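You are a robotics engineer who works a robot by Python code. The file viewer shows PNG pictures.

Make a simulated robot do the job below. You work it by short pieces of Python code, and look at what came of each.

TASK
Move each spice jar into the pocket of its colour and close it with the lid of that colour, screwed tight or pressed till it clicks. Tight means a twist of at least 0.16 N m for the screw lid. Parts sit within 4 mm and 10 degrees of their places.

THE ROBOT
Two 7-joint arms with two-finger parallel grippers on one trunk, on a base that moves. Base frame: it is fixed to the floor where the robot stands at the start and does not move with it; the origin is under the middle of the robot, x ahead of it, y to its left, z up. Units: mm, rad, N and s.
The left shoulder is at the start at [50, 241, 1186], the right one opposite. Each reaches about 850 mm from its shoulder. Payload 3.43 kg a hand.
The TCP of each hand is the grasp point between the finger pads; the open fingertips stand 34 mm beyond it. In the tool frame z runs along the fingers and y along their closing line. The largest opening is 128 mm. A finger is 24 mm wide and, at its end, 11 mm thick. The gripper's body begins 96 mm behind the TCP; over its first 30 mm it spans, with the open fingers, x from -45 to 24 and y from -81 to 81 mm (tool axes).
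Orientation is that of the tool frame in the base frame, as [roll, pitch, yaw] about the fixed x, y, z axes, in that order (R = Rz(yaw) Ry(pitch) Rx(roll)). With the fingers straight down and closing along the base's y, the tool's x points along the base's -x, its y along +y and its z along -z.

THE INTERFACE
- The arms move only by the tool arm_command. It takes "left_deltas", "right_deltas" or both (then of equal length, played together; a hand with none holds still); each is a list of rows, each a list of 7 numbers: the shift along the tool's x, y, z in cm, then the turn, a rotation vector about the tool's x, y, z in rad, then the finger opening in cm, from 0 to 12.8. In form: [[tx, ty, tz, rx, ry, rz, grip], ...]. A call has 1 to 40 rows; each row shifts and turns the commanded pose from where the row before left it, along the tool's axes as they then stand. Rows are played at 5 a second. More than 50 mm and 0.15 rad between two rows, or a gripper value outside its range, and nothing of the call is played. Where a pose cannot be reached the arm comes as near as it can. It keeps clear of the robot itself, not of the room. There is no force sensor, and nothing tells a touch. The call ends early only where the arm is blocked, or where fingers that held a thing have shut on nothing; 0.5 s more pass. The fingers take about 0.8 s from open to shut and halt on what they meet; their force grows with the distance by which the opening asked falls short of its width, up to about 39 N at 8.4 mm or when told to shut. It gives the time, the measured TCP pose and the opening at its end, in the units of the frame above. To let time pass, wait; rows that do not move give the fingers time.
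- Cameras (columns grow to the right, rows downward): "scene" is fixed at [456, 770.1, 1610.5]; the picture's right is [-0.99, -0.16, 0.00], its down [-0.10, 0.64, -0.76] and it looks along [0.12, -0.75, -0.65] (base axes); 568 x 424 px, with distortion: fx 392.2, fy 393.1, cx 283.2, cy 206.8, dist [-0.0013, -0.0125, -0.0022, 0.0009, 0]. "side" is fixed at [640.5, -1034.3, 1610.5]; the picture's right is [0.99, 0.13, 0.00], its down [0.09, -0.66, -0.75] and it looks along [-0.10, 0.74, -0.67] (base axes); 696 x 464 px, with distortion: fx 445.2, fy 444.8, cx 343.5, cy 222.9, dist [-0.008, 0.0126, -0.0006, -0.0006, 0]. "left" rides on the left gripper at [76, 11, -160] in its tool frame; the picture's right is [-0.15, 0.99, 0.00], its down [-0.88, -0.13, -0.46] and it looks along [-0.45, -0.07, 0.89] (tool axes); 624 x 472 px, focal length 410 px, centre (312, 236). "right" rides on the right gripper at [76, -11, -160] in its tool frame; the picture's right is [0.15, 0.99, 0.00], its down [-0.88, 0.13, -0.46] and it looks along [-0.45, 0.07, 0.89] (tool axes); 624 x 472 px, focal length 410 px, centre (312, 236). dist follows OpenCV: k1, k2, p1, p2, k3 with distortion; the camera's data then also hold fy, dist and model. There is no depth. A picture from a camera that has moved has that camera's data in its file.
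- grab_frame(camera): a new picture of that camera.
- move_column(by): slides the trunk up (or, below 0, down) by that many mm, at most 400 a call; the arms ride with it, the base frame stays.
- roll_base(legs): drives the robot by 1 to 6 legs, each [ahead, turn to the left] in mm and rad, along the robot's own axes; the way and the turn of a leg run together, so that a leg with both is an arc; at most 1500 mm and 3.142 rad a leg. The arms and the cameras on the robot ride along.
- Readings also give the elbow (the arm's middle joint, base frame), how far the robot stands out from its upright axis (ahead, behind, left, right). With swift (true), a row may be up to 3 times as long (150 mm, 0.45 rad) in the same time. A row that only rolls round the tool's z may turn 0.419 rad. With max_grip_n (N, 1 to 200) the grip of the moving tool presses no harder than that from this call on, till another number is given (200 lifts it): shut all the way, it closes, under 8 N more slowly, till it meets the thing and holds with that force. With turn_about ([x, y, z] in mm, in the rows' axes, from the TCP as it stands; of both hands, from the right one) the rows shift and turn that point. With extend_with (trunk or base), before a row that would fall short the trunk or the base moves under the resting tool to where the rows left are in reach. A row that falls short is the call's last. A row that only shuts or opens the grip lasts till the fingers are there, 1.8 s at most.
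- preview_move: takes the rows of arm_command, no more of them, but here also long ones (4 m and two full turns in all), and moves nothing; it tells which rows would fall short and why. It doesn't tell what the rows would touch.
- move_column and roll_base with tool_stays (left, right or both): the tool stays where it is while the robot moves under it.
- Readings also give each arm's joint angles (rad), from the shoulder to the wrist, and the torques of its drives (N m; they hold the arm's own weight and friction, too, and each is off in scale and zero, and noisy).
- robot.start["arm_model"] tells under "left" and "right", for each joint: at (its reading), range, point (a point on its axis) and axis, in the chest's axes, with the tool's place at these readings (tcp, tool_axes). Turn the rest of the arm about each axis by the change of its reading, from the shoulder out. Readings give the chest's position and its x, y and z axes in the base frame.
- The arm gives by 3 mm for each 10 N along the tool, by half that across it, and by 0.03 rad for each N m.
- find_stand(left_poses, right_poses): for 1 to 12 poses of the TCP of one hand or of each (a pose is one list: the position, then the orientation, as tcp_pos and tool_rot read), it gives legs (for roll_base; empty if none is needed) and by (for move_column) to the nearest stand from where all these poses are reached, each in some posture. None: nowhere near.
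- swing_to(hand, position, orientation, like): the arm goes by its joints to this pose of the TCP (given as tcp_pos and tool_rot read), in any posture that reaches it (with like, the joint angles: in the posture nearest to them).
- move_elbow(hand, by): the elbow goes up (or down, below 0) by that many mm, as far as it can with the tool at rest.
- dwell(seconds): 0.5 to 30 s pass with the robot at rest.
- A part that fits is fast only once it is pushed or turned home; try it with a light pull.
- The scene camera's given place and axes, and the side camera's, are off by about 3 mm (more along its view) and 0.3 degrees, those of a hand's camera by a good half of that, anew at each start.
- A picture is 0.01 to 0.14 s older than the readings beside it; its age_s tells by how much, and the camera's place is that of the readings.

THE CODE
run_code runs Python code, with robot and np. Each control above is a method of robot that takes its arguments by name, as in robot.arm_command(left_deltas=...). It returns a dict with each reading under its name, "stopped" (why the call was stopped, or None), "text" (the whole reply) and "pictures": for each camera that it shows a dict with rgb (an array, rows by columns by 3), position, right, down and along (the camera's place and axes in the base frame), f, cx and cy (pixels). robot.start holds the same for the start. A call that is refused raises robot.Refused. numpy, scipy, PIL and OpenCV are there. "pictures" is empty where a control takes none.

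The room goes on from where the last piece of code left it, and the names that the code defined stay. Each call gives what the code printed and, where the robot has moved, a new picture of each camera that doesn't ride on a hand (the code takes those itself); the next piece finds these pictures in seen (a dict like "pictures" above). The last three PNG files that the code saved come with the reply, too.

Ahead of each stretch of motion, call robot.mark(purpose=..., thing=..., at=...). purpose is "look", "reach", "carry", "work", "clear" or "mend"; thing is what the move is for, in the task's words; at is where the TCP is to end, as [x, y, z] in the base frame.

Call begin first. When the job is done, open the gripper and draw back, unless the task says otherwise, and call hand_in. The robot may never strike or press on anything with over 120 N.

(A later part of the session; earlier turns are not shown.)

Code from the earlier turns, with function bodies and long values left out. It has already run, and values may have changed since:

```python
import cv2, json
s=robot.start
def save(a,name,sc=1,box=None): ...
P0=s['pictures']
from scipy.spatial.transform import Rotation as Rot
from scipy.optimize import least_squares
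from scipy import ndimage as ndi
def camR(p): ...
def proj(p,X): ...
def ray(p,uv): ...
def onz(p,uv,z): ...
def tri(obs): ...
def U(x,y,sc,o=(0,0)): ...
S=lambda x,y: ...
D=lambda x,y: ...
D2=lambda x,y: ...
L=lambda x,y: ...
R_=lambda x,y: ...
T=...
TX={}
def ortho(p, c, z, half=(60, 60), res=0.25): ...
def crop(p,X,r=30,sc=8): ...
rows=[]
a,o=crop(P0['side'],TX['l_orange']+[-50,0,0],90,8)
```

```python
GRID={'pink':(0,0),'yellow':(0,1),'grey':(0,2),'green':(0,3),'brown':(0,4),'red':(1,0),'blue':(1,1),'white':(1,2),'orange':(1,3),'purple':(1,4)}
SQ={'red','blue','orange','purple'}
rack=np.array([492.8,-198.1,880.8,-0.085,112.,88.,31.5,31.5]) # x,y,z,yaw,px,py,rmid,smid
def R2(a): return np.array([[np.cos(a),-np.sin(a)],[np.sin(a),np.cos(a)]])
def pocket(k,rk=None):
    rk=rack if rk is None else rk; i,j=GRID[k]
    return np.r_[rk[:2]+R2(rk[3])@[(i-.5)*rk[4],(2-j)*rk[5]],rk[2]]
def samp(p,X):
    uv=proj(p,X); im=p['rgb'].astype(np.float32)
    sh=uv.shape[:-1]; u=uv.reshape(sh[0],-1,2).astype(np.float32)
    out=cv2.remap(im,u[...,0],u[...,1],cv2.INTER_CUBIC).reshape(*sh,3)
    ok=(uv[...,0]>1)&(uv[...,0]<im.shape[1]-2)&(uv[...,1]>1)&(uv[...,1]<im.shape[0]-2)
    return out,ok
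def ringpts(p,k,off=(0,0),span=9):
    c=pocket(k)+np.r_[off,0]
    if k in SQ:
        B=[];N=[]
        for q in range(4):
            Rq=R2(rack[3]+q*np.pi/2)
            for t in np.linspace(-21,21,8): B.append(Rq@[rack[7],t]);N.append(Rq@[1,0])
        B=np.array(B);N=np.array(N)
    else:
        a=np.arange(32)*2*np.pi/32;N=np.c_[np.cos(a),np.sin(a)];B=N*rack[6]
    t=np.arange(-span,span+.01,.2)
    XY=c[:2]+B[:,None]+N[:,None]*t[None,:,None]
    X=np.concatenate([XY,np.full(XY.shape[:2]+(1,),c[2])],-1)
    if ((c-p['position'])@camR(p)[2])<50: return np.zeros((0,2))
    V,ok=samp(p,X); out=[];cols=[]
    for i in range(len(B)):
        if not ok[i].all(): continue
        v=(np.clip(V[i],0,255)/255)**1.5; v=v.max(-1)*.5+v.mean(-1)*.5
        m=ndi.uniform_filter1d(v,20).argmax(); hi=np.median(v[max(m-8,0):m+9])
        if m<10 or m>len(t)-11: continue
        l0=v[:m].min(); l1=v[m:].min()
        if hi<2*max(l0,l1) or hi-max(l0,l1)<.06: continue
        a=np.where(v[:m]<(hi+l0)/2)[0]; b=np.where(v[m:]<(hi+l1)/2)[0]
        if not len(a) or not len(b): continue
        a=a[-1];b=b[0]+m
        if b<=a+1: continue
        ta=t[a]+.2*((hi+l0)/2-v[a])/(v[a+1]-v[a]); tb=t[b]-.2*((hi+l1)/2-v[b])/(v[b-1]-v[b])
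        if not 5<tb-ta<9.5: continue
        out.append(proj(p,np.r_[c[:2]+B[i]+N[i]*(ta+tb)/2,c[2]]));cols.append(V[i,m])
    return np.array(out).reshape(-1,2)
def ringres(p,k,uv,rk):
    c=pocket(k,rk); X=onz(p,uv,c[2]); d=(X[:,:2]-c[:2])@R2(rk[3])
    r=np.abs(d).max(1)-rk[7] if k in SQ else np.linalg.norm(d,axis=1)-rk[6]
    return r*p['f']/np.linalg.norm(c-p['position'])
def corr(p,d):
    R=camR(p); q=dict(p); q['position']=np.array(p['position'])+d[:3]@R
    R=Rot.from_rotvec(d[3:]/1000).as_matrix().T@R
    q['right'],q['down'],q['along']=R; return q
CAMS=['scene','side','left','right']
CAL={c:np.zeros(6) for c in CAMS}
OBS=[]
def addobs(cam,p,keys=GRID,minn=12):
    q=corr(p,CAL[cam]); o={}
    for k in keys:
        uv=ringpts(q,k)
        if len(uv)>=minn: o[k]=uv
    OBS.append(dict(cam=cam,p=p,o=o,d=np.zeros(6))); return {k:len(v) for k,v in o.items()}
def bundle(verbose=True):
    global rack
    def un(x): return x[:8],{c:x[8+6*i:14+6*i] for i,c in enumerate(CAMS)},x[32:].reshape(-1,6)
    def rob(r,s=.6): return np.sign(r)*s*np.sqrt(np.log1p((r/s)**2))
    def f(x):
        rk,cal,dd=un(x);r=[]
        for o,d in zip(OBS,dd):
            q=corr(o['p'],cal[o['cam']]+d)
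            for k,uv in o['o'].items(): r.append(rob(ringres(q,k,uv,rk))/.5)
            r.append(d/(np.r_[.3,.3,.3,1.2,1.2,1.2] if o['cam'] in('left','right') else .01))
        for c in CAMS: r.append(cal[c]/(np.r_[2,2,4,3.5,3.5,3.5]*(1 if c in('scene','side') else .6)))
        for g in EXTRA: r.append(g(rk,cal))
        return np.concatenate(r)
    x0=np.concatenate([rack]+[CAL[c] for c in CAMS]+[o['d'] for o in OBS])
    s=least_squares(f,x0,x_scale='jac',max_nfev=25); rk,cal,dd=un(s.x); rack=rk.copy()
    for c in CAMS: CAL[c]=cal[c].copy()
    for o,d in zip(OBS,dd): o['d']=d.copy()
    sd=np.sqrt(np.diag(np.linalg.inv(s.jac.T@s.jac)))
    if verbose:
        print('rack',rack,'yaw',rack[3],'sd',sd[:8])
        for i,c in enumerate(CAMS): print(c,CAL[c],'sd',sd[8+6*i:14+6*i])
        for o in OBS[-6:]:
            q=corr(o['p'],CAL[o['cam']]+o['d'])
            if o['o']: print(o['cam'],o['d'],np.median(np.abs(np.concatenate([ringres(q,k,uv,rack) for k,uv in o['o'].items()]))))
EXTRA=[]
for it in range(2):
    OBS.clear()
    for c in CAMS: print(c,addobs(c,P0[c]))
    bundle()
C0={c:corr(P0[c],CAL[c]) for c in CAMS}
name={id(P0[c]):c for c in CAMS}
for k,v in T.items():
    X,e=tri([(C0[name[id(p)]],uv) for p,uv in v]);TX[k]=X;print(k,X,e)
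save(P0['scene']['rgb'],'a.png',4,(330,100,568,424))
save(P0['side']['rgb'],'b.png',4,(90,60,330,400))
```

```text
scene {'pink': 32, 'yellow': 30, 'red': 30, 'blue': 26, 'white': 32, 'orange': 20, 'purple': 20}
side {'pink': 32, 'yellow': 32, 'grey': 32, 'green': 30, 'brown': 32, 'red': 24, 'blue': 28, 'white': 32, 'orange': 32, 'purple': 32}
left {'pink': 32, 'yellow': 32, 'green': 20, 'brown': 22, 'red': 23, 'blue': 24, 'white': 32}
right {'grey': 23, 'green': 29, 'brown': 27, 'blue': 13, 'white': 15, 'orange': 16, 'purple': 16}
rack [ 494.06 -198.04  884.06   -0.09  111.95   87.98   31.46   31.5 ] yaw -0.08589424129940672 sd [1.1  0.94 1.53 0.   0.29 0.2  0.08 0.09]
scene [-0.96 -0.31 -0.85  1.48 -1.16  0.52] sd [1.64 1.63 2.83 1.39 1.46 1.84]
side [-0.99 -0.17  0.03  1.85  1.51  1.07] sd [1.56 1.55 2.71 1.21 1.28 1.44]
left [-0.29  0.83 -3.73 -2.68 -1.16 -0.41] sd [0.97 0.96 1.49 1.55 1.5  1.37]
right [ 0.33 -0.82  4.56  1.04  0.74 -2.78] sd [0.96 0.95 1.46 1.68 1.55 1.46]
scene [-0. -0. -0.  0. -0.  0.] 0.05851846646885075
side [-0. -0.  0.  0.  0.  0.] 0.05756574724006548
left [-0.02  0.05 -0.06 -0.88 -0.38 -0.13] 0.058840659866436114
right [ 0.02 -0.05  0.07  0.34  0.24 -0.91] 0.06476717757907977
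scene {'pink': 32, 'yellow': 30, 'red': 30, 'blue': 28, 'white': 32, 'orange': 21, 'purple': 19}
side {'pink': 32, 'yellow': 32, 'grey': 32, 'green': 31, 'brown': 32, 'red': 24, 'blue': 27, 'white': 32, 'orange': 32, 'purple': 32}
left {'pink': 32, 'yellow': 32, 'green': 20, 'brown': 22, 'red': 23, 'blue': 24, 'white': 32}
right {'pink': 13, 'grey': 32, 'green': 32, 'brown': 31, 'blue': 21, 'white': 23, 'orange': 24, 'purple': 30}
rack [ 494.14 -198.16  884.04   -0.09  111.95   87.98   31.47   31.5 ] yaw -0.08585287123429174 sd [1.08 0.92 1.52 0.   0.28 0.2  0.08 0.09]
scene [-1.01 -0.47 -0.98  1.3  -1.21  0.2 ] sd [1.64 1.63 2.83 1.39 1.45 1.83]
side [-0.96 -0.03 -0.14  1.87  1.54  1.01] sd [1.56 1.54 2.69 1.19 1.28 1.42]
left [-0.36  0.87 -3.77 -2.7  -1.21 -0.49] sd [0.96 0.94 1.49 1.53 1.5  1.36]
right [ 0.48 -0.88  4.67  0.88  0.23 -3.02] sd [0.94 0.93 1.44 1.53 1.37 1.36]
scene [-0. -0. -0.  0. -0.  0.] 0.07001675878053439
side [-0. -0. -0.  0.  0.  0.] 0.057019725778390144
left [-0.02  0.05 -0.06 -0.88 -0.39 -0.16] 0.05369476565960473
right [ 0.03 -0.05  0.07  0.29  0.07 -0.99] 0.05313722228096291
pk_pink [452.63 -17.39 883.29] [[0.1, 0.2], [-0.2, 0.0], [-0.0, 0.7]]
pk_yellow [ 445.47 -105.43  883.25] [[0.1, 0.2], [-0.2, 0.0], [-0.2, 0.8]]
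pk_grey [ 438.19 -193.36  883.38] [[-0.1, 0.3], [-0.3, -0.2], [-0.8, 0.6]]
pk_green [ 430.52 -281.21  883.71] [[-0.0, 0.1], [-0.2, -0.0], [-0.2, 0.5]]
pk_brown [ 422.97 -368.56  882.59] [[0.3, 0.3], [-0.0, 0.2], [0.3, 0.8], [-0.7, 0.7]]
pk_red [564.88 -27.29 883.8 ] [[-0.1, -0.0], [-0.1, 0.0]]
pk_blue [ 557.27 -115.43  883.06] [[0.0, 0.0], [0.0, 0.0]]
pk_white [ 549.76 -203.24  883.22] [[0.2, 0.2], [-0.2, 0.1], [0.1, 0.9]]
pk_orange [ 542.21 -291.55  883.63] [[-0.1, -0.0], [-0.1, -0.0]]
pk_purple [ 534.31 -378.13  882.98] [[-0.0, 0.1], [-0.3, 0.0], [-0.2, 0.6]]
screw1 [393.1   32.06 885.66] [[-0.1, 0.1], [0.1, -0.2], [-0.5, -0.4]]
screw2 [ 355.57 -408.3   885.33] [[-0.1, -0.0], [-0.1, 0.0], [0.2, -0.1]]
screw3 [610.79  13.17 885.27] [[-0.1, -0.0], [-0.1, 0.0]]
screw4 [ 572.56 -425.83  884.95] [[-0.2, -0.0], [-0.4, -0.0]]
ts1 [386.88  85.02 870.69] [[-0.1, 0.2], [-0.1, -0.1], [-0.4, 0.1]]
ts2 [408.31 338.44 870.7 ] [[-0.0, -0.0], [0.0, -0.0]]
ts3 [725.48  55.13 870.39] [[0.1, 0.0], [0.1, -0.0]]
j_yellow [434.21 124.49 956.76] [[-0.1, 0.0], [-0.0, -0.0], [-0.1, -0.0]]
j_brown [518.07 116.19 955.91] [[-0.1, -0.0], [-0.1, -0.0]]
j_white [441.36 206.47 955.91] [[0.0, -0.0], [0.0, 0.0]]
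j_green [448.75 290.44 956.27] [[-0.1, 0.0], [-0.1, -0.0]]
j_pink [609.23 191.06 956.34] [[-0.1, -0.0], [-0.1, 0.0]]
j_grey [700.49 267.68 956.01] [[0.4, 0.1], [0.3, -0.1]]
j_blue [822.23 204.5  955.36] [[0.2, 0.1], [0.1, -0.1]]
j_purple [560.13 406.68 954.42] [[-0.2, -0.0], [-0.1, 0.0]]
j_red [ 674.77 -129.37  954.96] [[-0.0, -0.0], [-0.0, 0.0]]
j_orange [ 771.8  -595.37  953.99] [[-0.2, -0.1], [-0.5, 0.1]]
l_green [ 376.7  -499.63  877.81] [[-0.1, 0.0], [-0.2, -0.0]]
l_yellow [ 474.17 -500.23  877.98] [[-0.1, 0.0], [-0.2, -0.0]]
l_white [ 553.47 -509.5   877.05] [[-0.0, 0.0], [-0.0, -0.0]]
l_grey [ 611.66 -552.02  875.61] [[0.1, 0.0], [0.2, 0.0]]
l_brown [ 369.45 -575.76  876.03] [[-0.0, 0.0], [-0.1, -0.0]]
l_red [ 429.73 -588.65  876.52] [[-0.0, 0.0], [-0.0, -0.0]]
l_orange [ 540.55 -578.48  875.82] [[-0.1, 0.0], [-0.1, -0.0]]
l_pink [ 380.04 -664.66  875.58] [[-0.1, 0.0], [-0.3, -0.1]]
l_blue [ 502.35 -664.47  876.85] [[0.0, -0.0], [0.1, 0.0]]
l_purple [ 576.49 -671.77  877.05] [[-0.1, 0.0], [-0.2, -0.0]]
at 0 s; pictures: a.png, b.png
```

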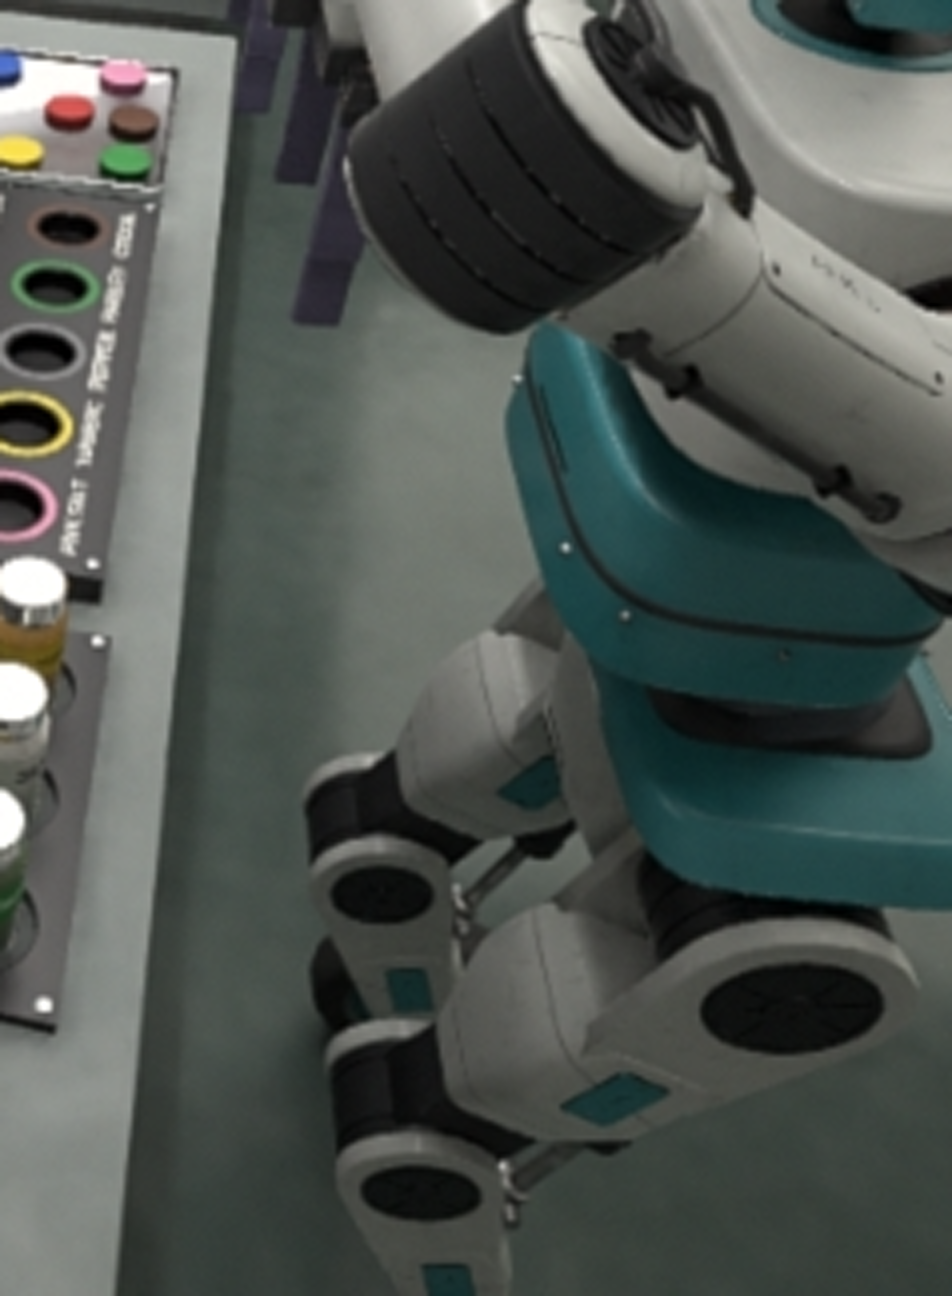

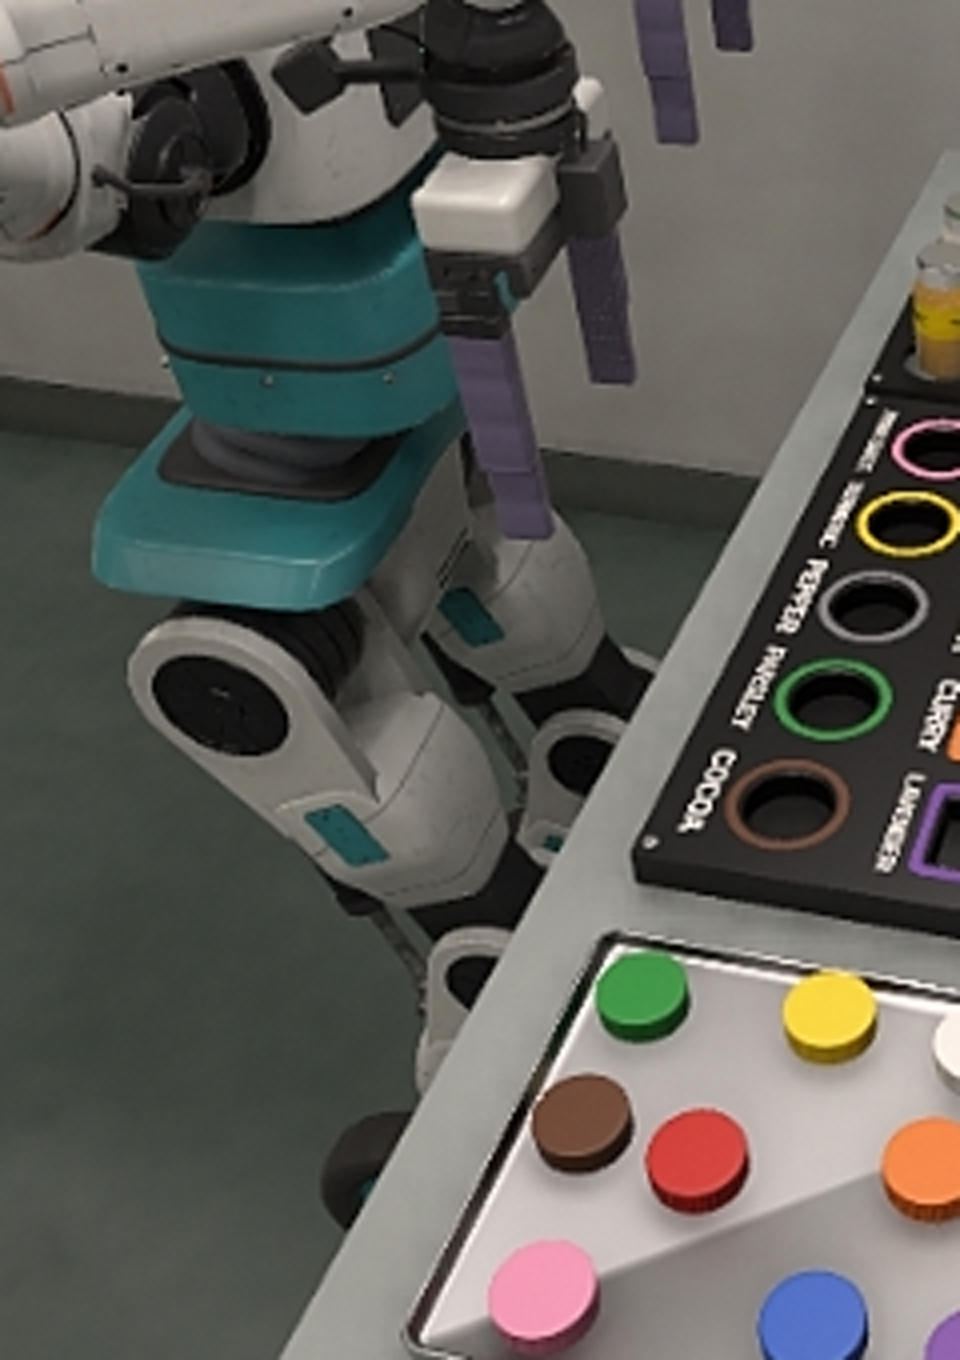

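```python
sc=lambda x,y:(C0['scene'],U(x,y,4,(330,100)))
sd=lambda x,y:(C0['side'],U(x,y,4,(90,60)))
# table edge
for z in(858,861,864):
    print(z,[onz(*a,z)[:2] for a in[sc(236,40),sc(181,640),sc(115,1290),sd(945,152),sd(700,600),sd(283,1355),(C0['left'],U(624,253,2)),(C0['right'],U(624,207,2))]])
# rack corner bottom
for a,b in[((495,885),(492,912)),((76,812),(76,840))]:
    X=onz(C0['side'],U(*a,4,(230,70)),884); zs=np.arange(850,880,.5)
    e=[np.linalg.norm(proj(C0['side'],[X[0],X[1],z])-U(*b,4,(230,70))) for z in zs]; print(X,zs[np.argmin(e)])
# torso front from scene: silhouettes
for uv in[(505,420),(545,580),(590,660),(640,830),(305,790),(325,1050),(440,1000),(400,730)]:
    p,u=sc(*uv); d=ray(p,u)
    print(uv,[ (p['position']+d*(y-p['position'][1])/d[1]) for y in(-150,-80,0,80,150)])
for k,(c,uv) in {'l1':('left',(935,140)),'l2':('left',(128,192)),'r1':('right',(1112,268)),'r2':('right',(298,58))}.items(): print(k,onz(C0[c],U(*uv,2),0))
def toolR(r): return Rot.from_euler('xyz',r).as_matrix()
ims=[]
for h in('left','right'):
    Rt=toolR(s[h+'_tool_rot']);t=np.array(s[h+'_tcp_pos']);row=[]
    for sg in(-1,1):
        a,o=crop(P0[h],t+Rt@[0,sg*64,28],40,9)
        a=(255*(a/255.)**.7).astype(np.uint8)
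        for pp,col in((P0[h],(255,0,0)),(C0[h],(0,255,0))):
            for x in(-12,12):
                for y in(64,75):
                    u=(proj(pp,t+Rt@[x,sg*y,34])-o+.5)*9-.5; cv2.circle(a,tuple(int(v) for v in u),3,col,-1)
        row.append(a)
    ims.append(np.hstack(row))
save(np.vstack(ims),'a.png')
```

```text
858 [array([ 261.96, -792.72]), array([332.97,  63.51]), array([369.01, 466.15]), array([373.86, 487.34]), array([ 317.5 , -172.73]), array([ 270.66, -701.03]), array([329.85,   4.85]), array([ 303.1 , -312.49])]
861 [array([ 262.74, -786.5 ]), array([333.47,  66.33]), array([369.36, 467.36]), array([374.92, 481.27]), array([ 318.79, -176.17]), array([ 272.13, -702.36]), array([329.21,   4.96]), array([ 302.62, -312.55])]
864 [array([ 263.52, -780.27]), array([333.96,  69.14]), array([369.71, 468.58]), array([375.98, 475.21]), array([ 320.07, -179.6 ]), array([ 273.6 , -703.69]), array([328.56,   5.06]), array([ 302.15, -312.61])]
[ 582.01 -436.14  884.  ] 861.5
[ 349.86 -415.21  884.  ] 862.0
(505, 420) [array([ 108.03, -150.  ,  893.87]), array([134.55, -80.  , 948.43]), array([ 164.87,    0.  , 1010.78]), array([ 195.19,   80.  , 1073.14]), array([ 221.71,  150.  , 1127.7 ])]
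(545, 580) [array([  37.1 , -150.  ,  743.02]), array([ 69.02, -80.  , 809.05]), array([105.5 ,  -0.  , 884.51]), array([141.98,  80.  , 959.97]), array([ 173.9,  150. , 1026. ])]
(590, 660) [array([ -21.05, -150.  ,  661.23]), array([ 15.29, -80.  , 733.48]), array([ 56.83,   0.  , 816.05]), array([ 98.36,  80.  , 898.62]), array([134.7 , 150.  , 970.86])]
(640, 830) [array([-125.74, -150.  ,  456.77]), array([-81.44, -80.  , 544.57]), array([-30.81,   0.  , 644.9 ]), array([ 19.82,  80.  , 745.23]), array([ 64.12, 150.  , 833.03])]
(305, 790) [array([ 160.  , -150.  ,  454.94]), array([182.58, -80.  , 542.87]), array([208.38,   0.  , 643.37]), array([234.18,  80.  , 743.86]), array([256.76, 150.  , 831.79])]
(325, 1050) [array([  53.94, -150.  ,   24.21]), array([ 84.58, -80.  , 144.89]), array([119.6 ,   0.  , 282.81]), array([154.62,  80.  , 420.73]), array([185.25, 150.  , 541.41])]
(440, 1000) [array([ -33.42, -150.  ,  149.41]), array([  3.86, -80.  , 260.57]), array([ 46.47,   0.  , 387.61]), array([ 89.08,  80.  , 514.66]), array([126.36, 150.  , 625.82])]
(400, 730) [array([  99.94, -150.  ,  550.74]), array([127.09, -80.  , 631.39]), array([158.1 ,   0.  , 723.56]), array([189.12,  80.  , 815.73]), array([216.27, 150.  , 896.38])]
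l1 [416.52 461.17   0.  ]
l2 [ 312.07 -769.34    0.  ]
r1 [419.41 458.     0.  ]
r2 [ 310.81 -766.49    0.  ]
at 0 s; pictures: a.png
```

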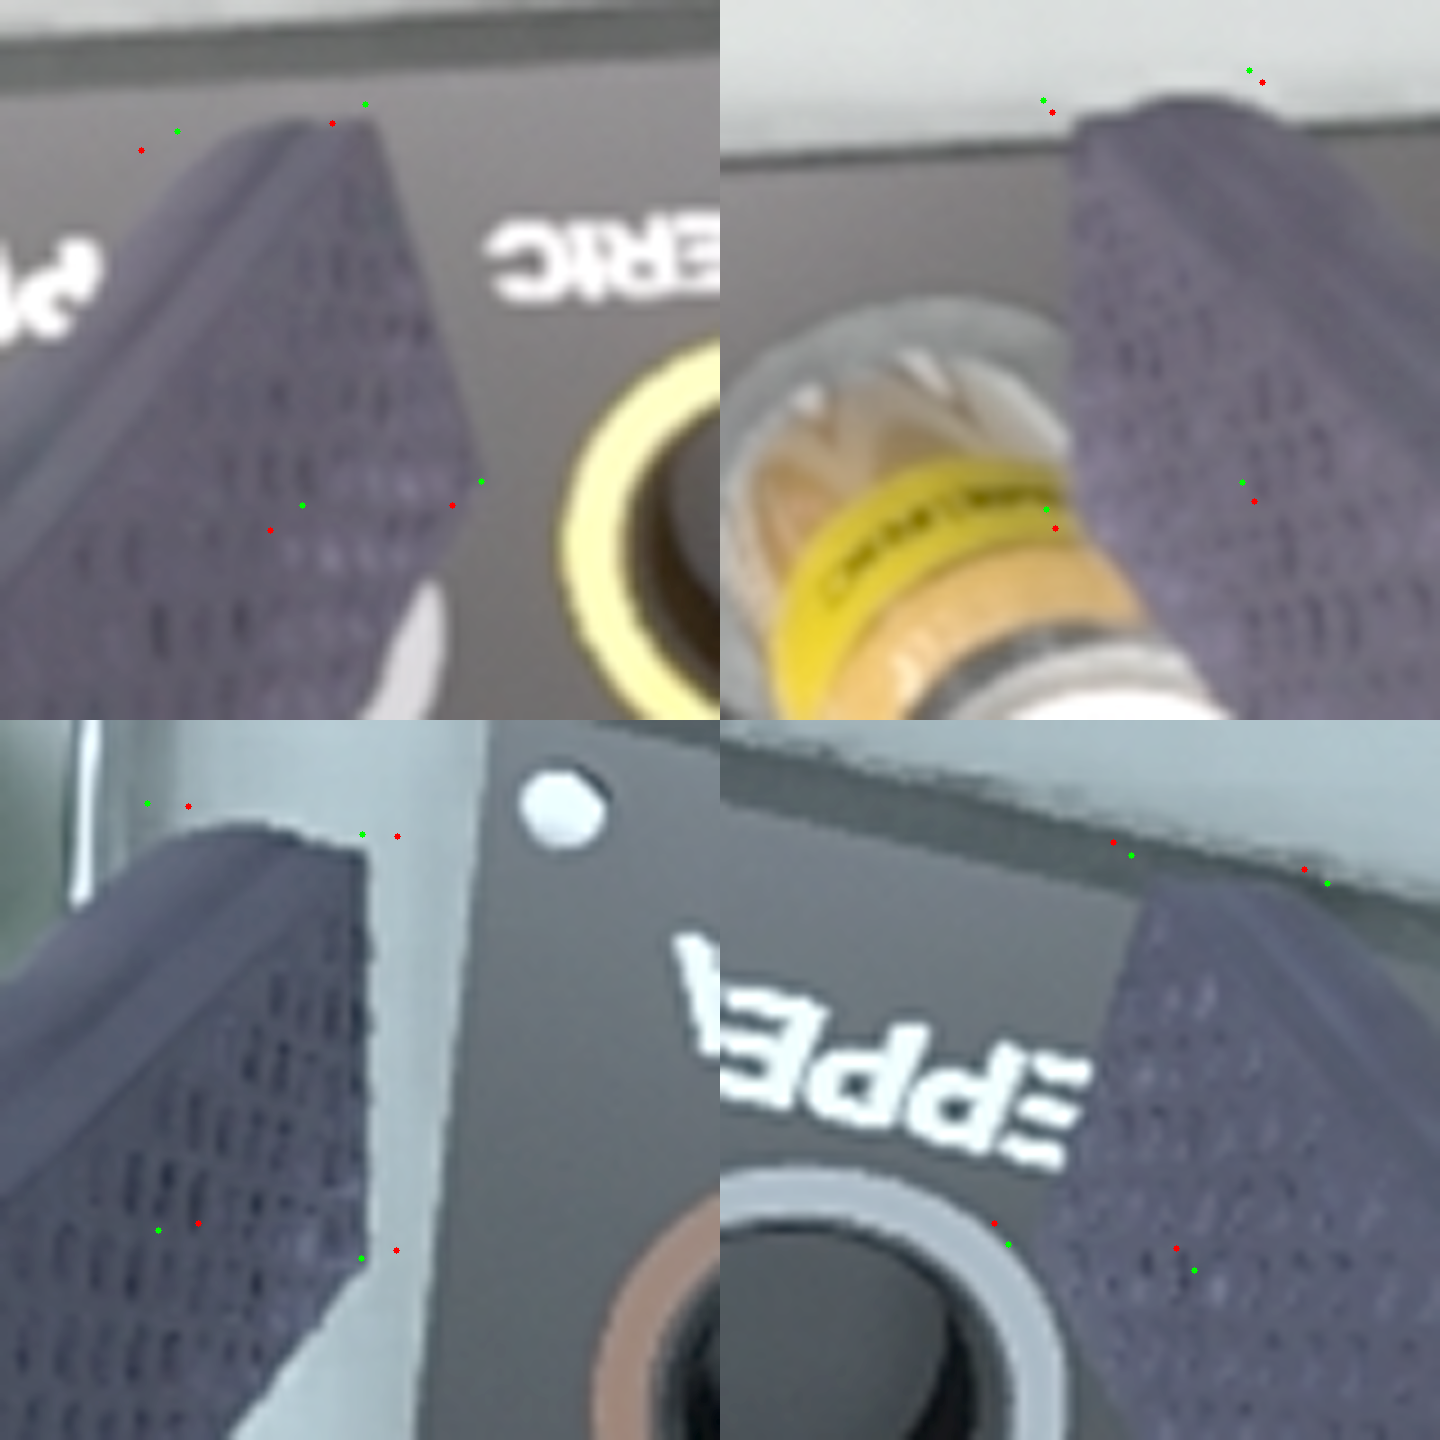

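```python
TIP=[]
px={('left',-1,1):(376,119),('left',-1,-1):(484,490),('left',1,1):(349,119),('left',1,-1):(350,515),
('right',-1,1):(368,133),('right',-1,-1):(374,548),('right',1,1):(428,157),('right',1,-1):(310,532)}
for (h,sg,sx),q in px.items():
    Rt=toolR(s[h+'_tool_rot']);t=np.array(s[h+'_tcp_pos'])
    a,o=crop(P0[h],t+Rt@[0,sg*64,28],40,9)
    TIP.append((h,t+Rt@[sx*11.7,sg*64.1,34],U(*q,9,o)))
EXTRA=[lambda rk,cal:np.concatenate([(proj(corr(P0[h],cal[h]),X)-uv)/.7 for h,X,uv in TIP]),
       lambda rk,cal:(rk[4:6]-[112,88])/.02]
bundle()
C0={c:corr(P0[c],CAL[c]+o['d']) for c,o in zip(CAMS,OBS)}
for k,v in T.items():
    X,e=tri([(C0[name[id(p)]],uv) for p,uv in v]);TX[k]=X
    if k[0] in 'jl': print(k,X)
def circ(c,r,n=48):
    a=np.linspace(0,2*np.pi,n+1); return np.c_[c[0]+r*np.cos(a),c[1]+r*np.sin(a),np.full(n+1,c[2])]
def sqr(c,h,yaw,rc=0):
    pts=[]
    for q in range(4):
        for a in np.linspace(0,np.pi/2,5): pts.append(R2(yaw+q*np.pi/2)@(np.array([h-rc,h-rc])+rc*np.array([np.cos(a),np.sin(a)])))
    pts=np.array(pts+pts[:1]); return np.c_[pts+c[:2],np.full(len(pts),c[2])]
def draw(a,o,sc,p,X,col=(0,255,0)):
    u=((proj(p,X)-o+.5)*sc-.5); cv2.polylines(a,[np.round(u*16).astype(np.int32)],False,col,1,cv2.LINE_AA,4)
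def gam(a,g=.6): return (255*(a/255.)**g).astype(np.uint8)
row=[]
for cam,k in(('right','brown'),('right','purple'),('left','white')):
    p=C0[cam];c=pocket(k);a,o=crop(p,c,38,8);a=gam(a,.5)
    for z,r,col in((0,28,(0,255,0)),(-4,24,(255,255,0)),(-20,24,(255,0,0))):
        draw(a,o,8,p,sqr(c+[0,0,z],r,rack[3]) if k in SQ else circ(c+[0,0,z],r),col)
    row.append(np.vstack([gam(crop(p,c,38,8)[0],.5),a]))
save(np.hstack(row),'a.png')
row=[]
for cam,k in(('left','yellow'),('left','green'),('scene','green')):
    p=C0[cam];c=TX['j_'+k];r_,sc_=(50,6) if cam=='left' else (30,10);a,o=crop(p,c-[0,0,40],r_,sc_);b=a.copy()
    for z,r,col in((0,19.5,(0,255,0)),(-18,19.5,(255,255,0)),(-40,22,(255,0,0)),(-94,22,(255,0,0))):
        draw(a,o,sc_,p,circ(c+[0,0,z],r),col)
    row.append(np.vstack([b,a]))
save(np.hstack(row),'b.png')
```

```text
rack [ 493.9  -199.    882.96   -0.09  112.     88.     31.48   31.52] yaw -0.08580456555378226 sd [0.41 0.42 0.54 0.   0.02 0.02 0.04 0.05]
scene [-0.84 -0.45 -0.39  1.02 -1.1   0.09] sd [1.55 1.46 1.93 1.28 1.33 1.73]
side [-1.06  0.76 -0.72  1.38  1.33  0.97] sd [1.37 1.22 1.34 1.07 1.2  1.32]
left [-1.12  0.12 -2.81 -2.74 -1.49 -0.73] sd [0.36 0.36 0.47 1.44 1.4  1.18]
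right [-0.22 -1.63  5.26  1.1  -0.09 -3.  ] sd [0.33 0.34 0.45 1.45 1.31 1.17]
scene [-0. -0. -0.  0. -0.  0.] 0.06920333836129401
side [-0.  0. -0.  0.  0.  0.] 0.057872848869552324
left [-0.    0.07 -0.1  -1.07 -0.31 -0.01] 0.050963217023163324
right [ 0.03 -0.06  0.11  0.24  0.14 -1.05] 0.055743528327258596
j_yellow [434.04 123.54 955.75]
j_brown [517.84 115.39 954.84]
j_white [441.08 205.67 954.8 ]
j_green [448.47 289.68 955.12]
j_pink [609.06 190.29 955.23]
j_grey [700.36 266.96 954.88]
j_blue [822.17 203.8  954.26]
j_purple [559.92 405.99 953.21]
j_red [ 674.64 -130.17  953.93]
j_orange [ 771.76 -596.25  952.93]
l_green [ 376.39 -500.57  876.73]
l_yellow [ 473.92 -501.14  876.89]
l_white [ 553.27 -510.4   875.96]
l_grey [ 611.51 -552.93  874.5 ]
l_brown [ 369.12 -576.72  874.93]
l_red [ 429.45 -589.61  875.42]
l_orange [ 540.34 -579.41  874.7 ]
l_pink [ 379.72 -665.68  874.47]
l_blue [ 502.11 -665.46  875.72]
l_purple [ 576.31 -672.75  875.91]
at 0 s; pictures: a.png, b.png
```

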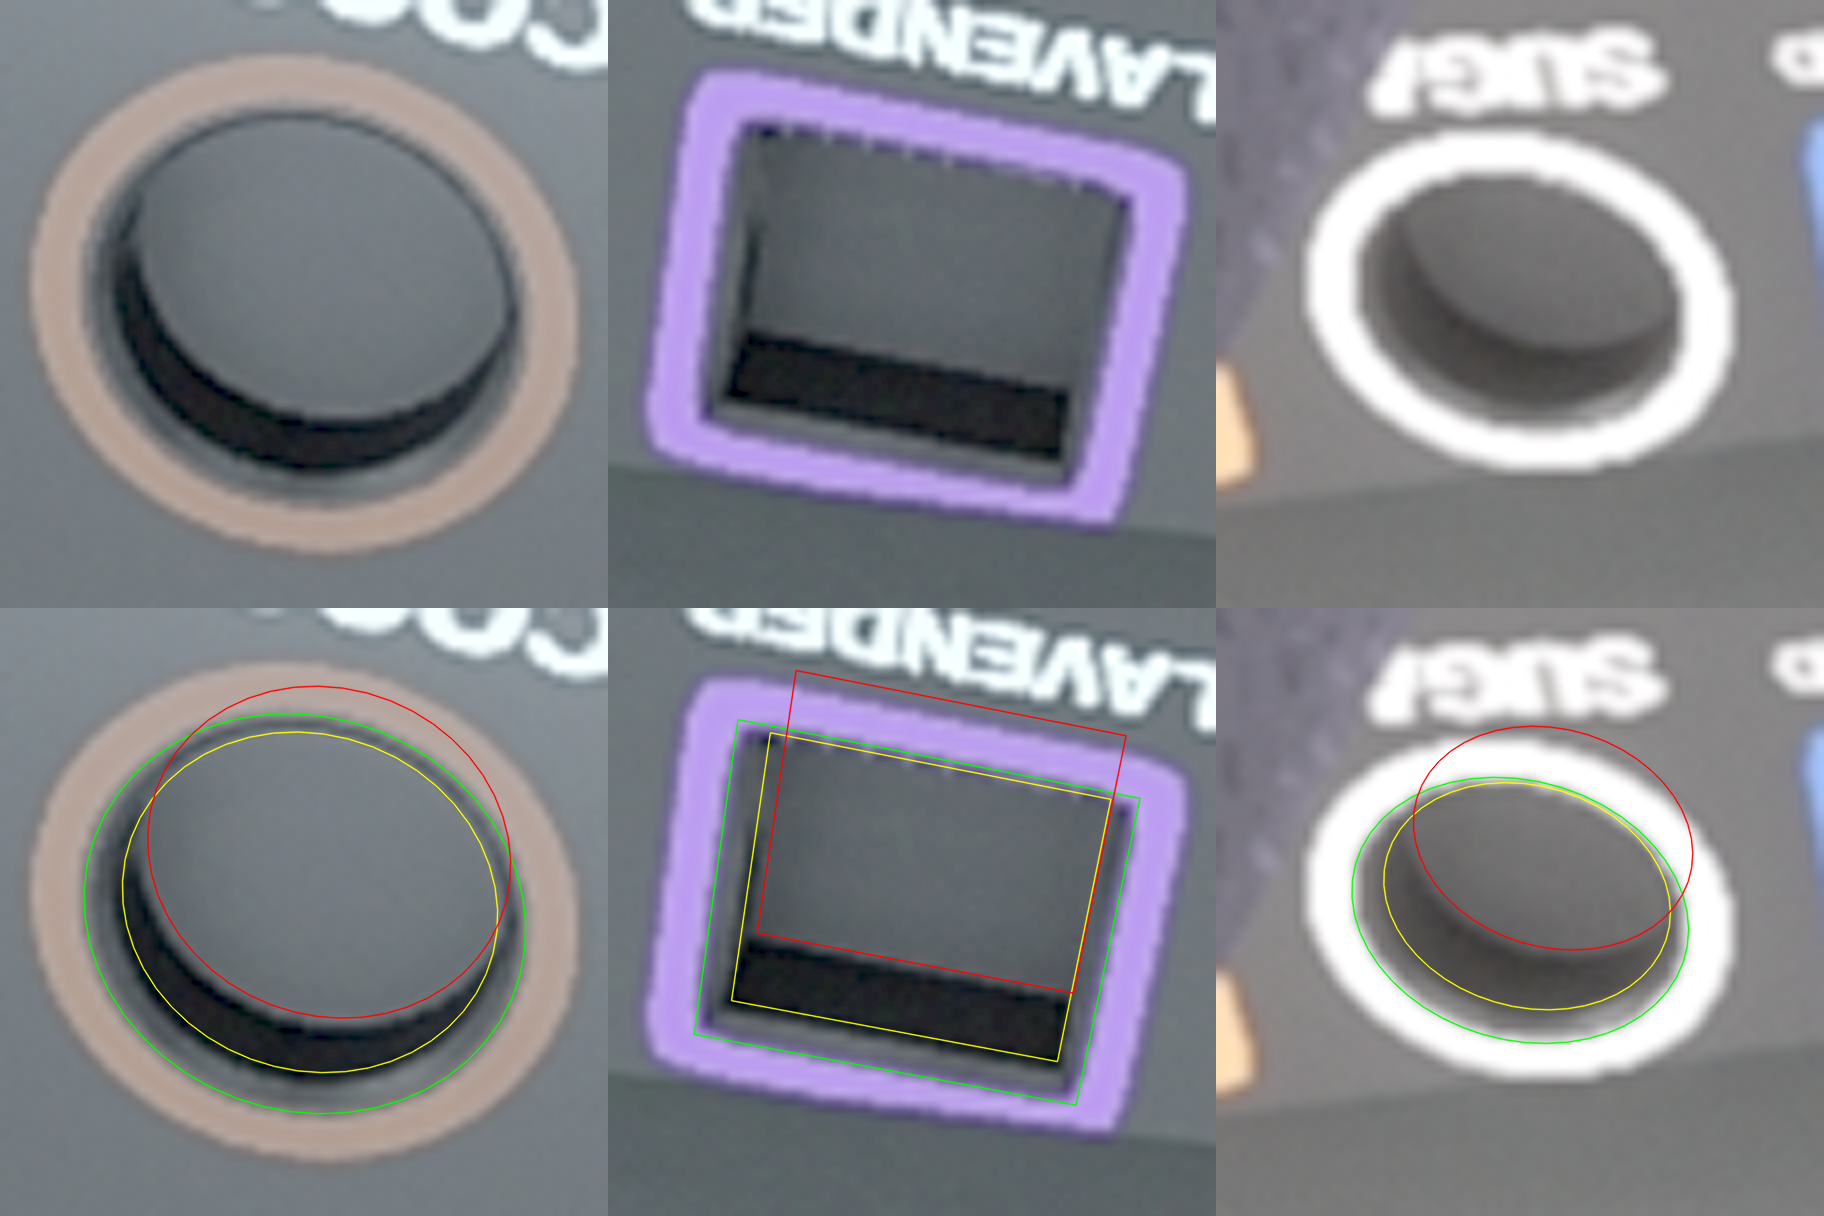

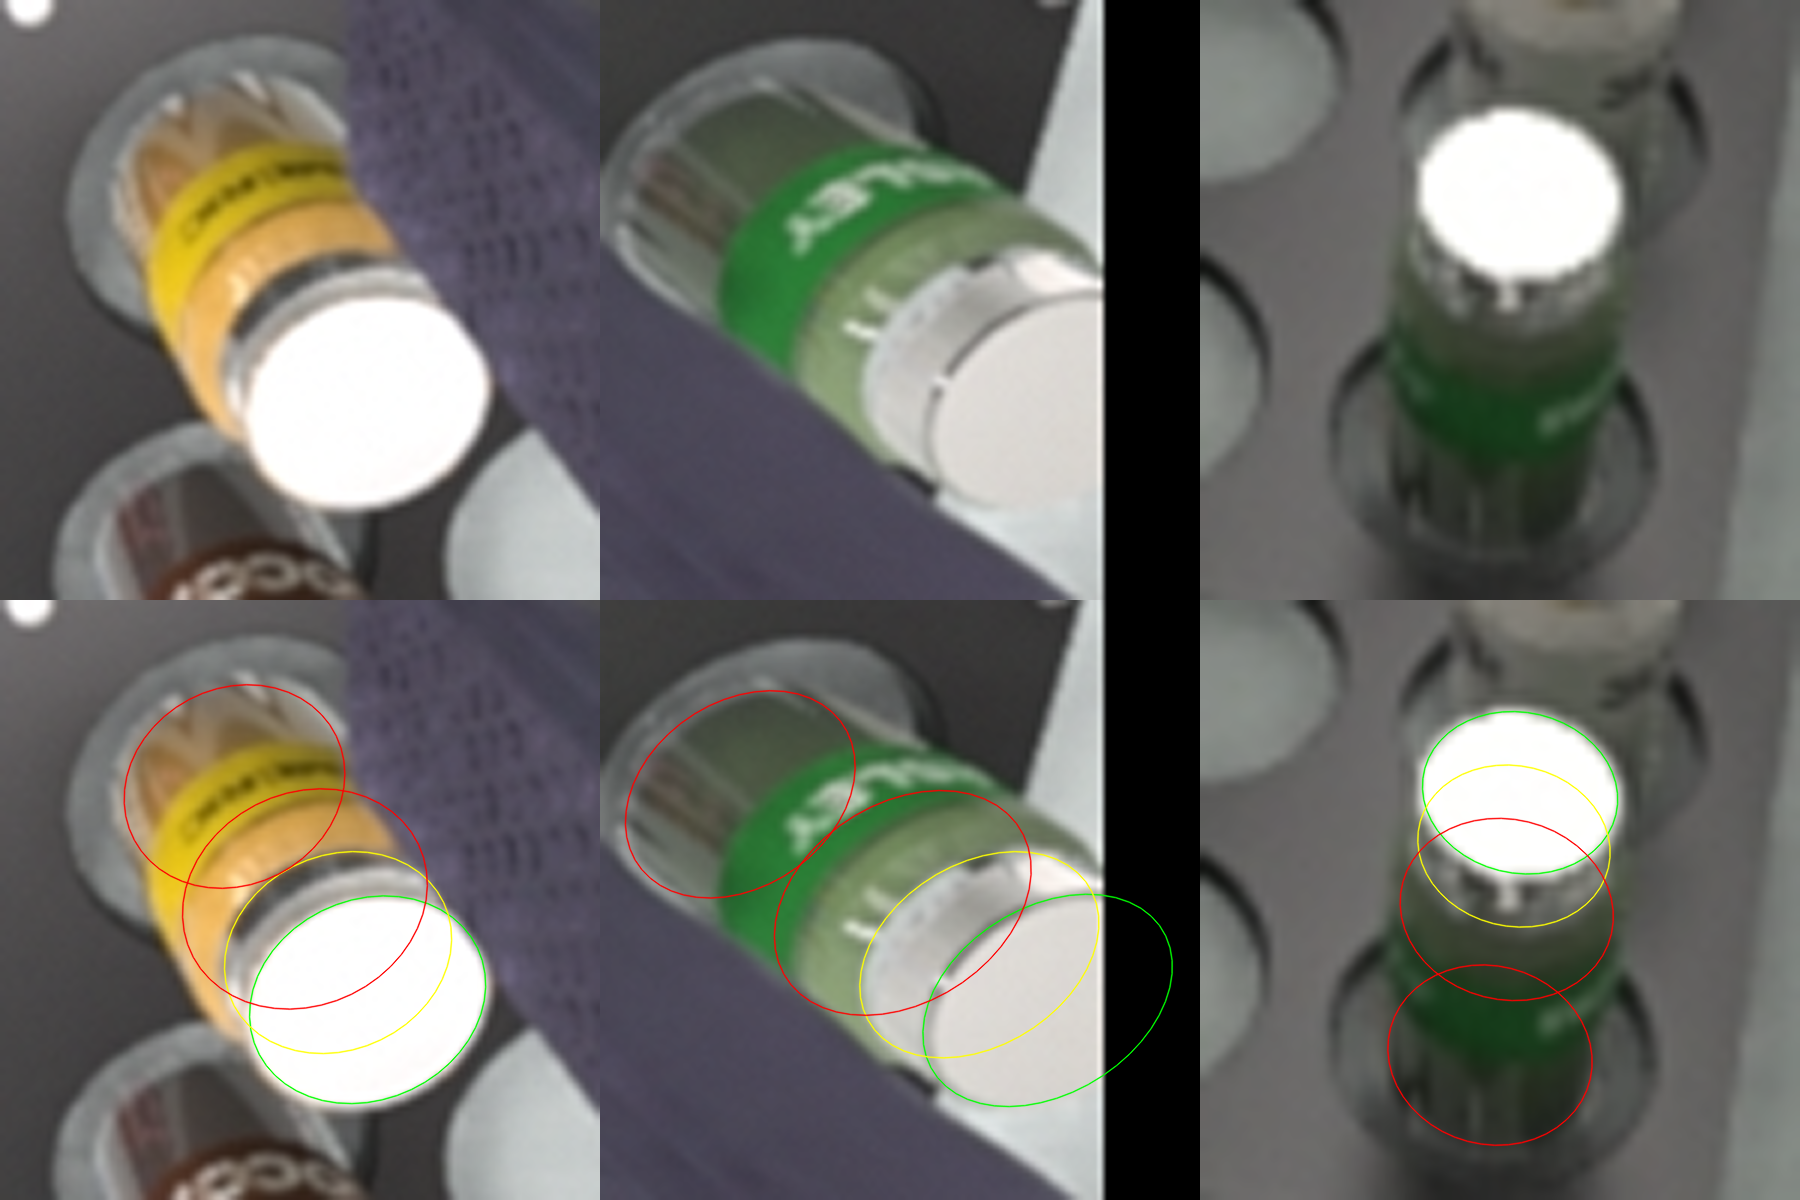

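```python
ZT=860.5
def edgeyaw(cam,o,off,pts,z=898):
    X=[onz(C0[cam],U(x-off[0],y-off[1],7,o),z) for x,y in pts]
    return [np.degrees(np.arctan2(*(X[i+1]-X[i])[1::-1]))%90 for i in range(0,len(X),2)]
print('red',edgeyaw('side',(371,163),(0,448),[(145,705),(222,747),(245,747),(310,713)]),edgeyaw('scene',(226,154),(0,0),[(170,232),(210,260),(250,258),(293,235)],908))
print('orange',edgeyaw('side',(418,331),(448,448),[(568,665),(630,750),(688,780),(785,740)],908))
print('blue',edgeyaw('scene',(136,232),(896,0),[(1112,322),(1222,272),(1100,268),(1210,215)]))
print('purple',edgeyaw('scene',(228,329),(1344,0),[(1470,280),(1550,365),(1580,365),(1688,272)]))
JY={'red':np.radians(47),'orange':np.radians(35),'blue':np.radians(65),'purple':np.radians(55)}
rows=[]
for cam in('scene','side'):
    r=[]
    for k in('red','orange','blue','purple'):
        c=TX['j_'+k].copy();c[2]=954.5
        a,o=crop(C0[cam],c-[0,0,45],32,7)
        draw(a,o,7,C0[cam],circ(c,19.5))
        for z in(-36,-56,-94): draw(a,o,7,C0[cam],sqr(c+[0,0,z],23.5,JY[k],4),(255,255,0))
        r.append(a)
    rows.append(np.hstack(r))
save(np.vstack(rows),'a.png')
a=ortho(C0['side'],(490,-585),876,(180,160),0.3)
for k in GRID:
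    c=TX['l_'+k]; cv2.circle(a,(int((-425-c[1])/.3),int((670-c[0])/.3)),int(23/.3),(0,255,0),1)
save(np.hstack([a,ortho(C0['right'],(490,-585),876,(180,160),0.3)[:,:700]]),'b.png')
AM=s['arm_model']
def fk(h,q,full=False):
    m=AM[h];R=np.eye(3);t=np.zeros(3);ax=[];pt=[]
    for i in range(7):
        a=np.array(m['axis'][i]);a=a/np.linalg.norm(a);p=np.array(m['point'][i])
        ax.append(R@a);pt.append(R@p+t)
        Ri=cv2.Rodrigues(a*(q[i]-m['at'][i]))[0]
        t=t+R@(p-Ri@p);R=R@Ri
    P=R@np.array(m['tcp'])+t;Rt=R@np.array(m['tool_axes']).T
    return (P,Rt,np.array(ax),np.array(pt)) if full else (P,Rt)
for h in('left','right'):
    for q4 in(.035,.3,.6,2.5):
        q=np.array(AM[h]['at']);q[3]=q4;P,Rt,ax,pt=fk(h,q,1);print(h,q4,np.linalg.norm(pt[5]-pt[1]))
```

```text
red [np.float64(54.38024326168783), np.float64(44.63883862848468)] [np.float64(52.192872598181395), np.float64(51.04523734974785)]
orange [np.float64(34.153023081314906), np.float64(29.85437790965368)]
blue [np.float64(42.798623748615455), np.float64(45.261546202254095)]
purple [np.float64(53.38022381078082), np.float64(51.419047083840695)]
left 0.035 610.6008911038364
left 0.3 609.1176918000233
left 0.6 594.564563964536
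left 2.5 230.45837261136145
right 0.035 610.6733884939315
right 0.3 609.1902901159755
right 0.6 594.6355899697248
right 2.5 230.47980286921793
at 0 s; pictures: a.png, b.png
```

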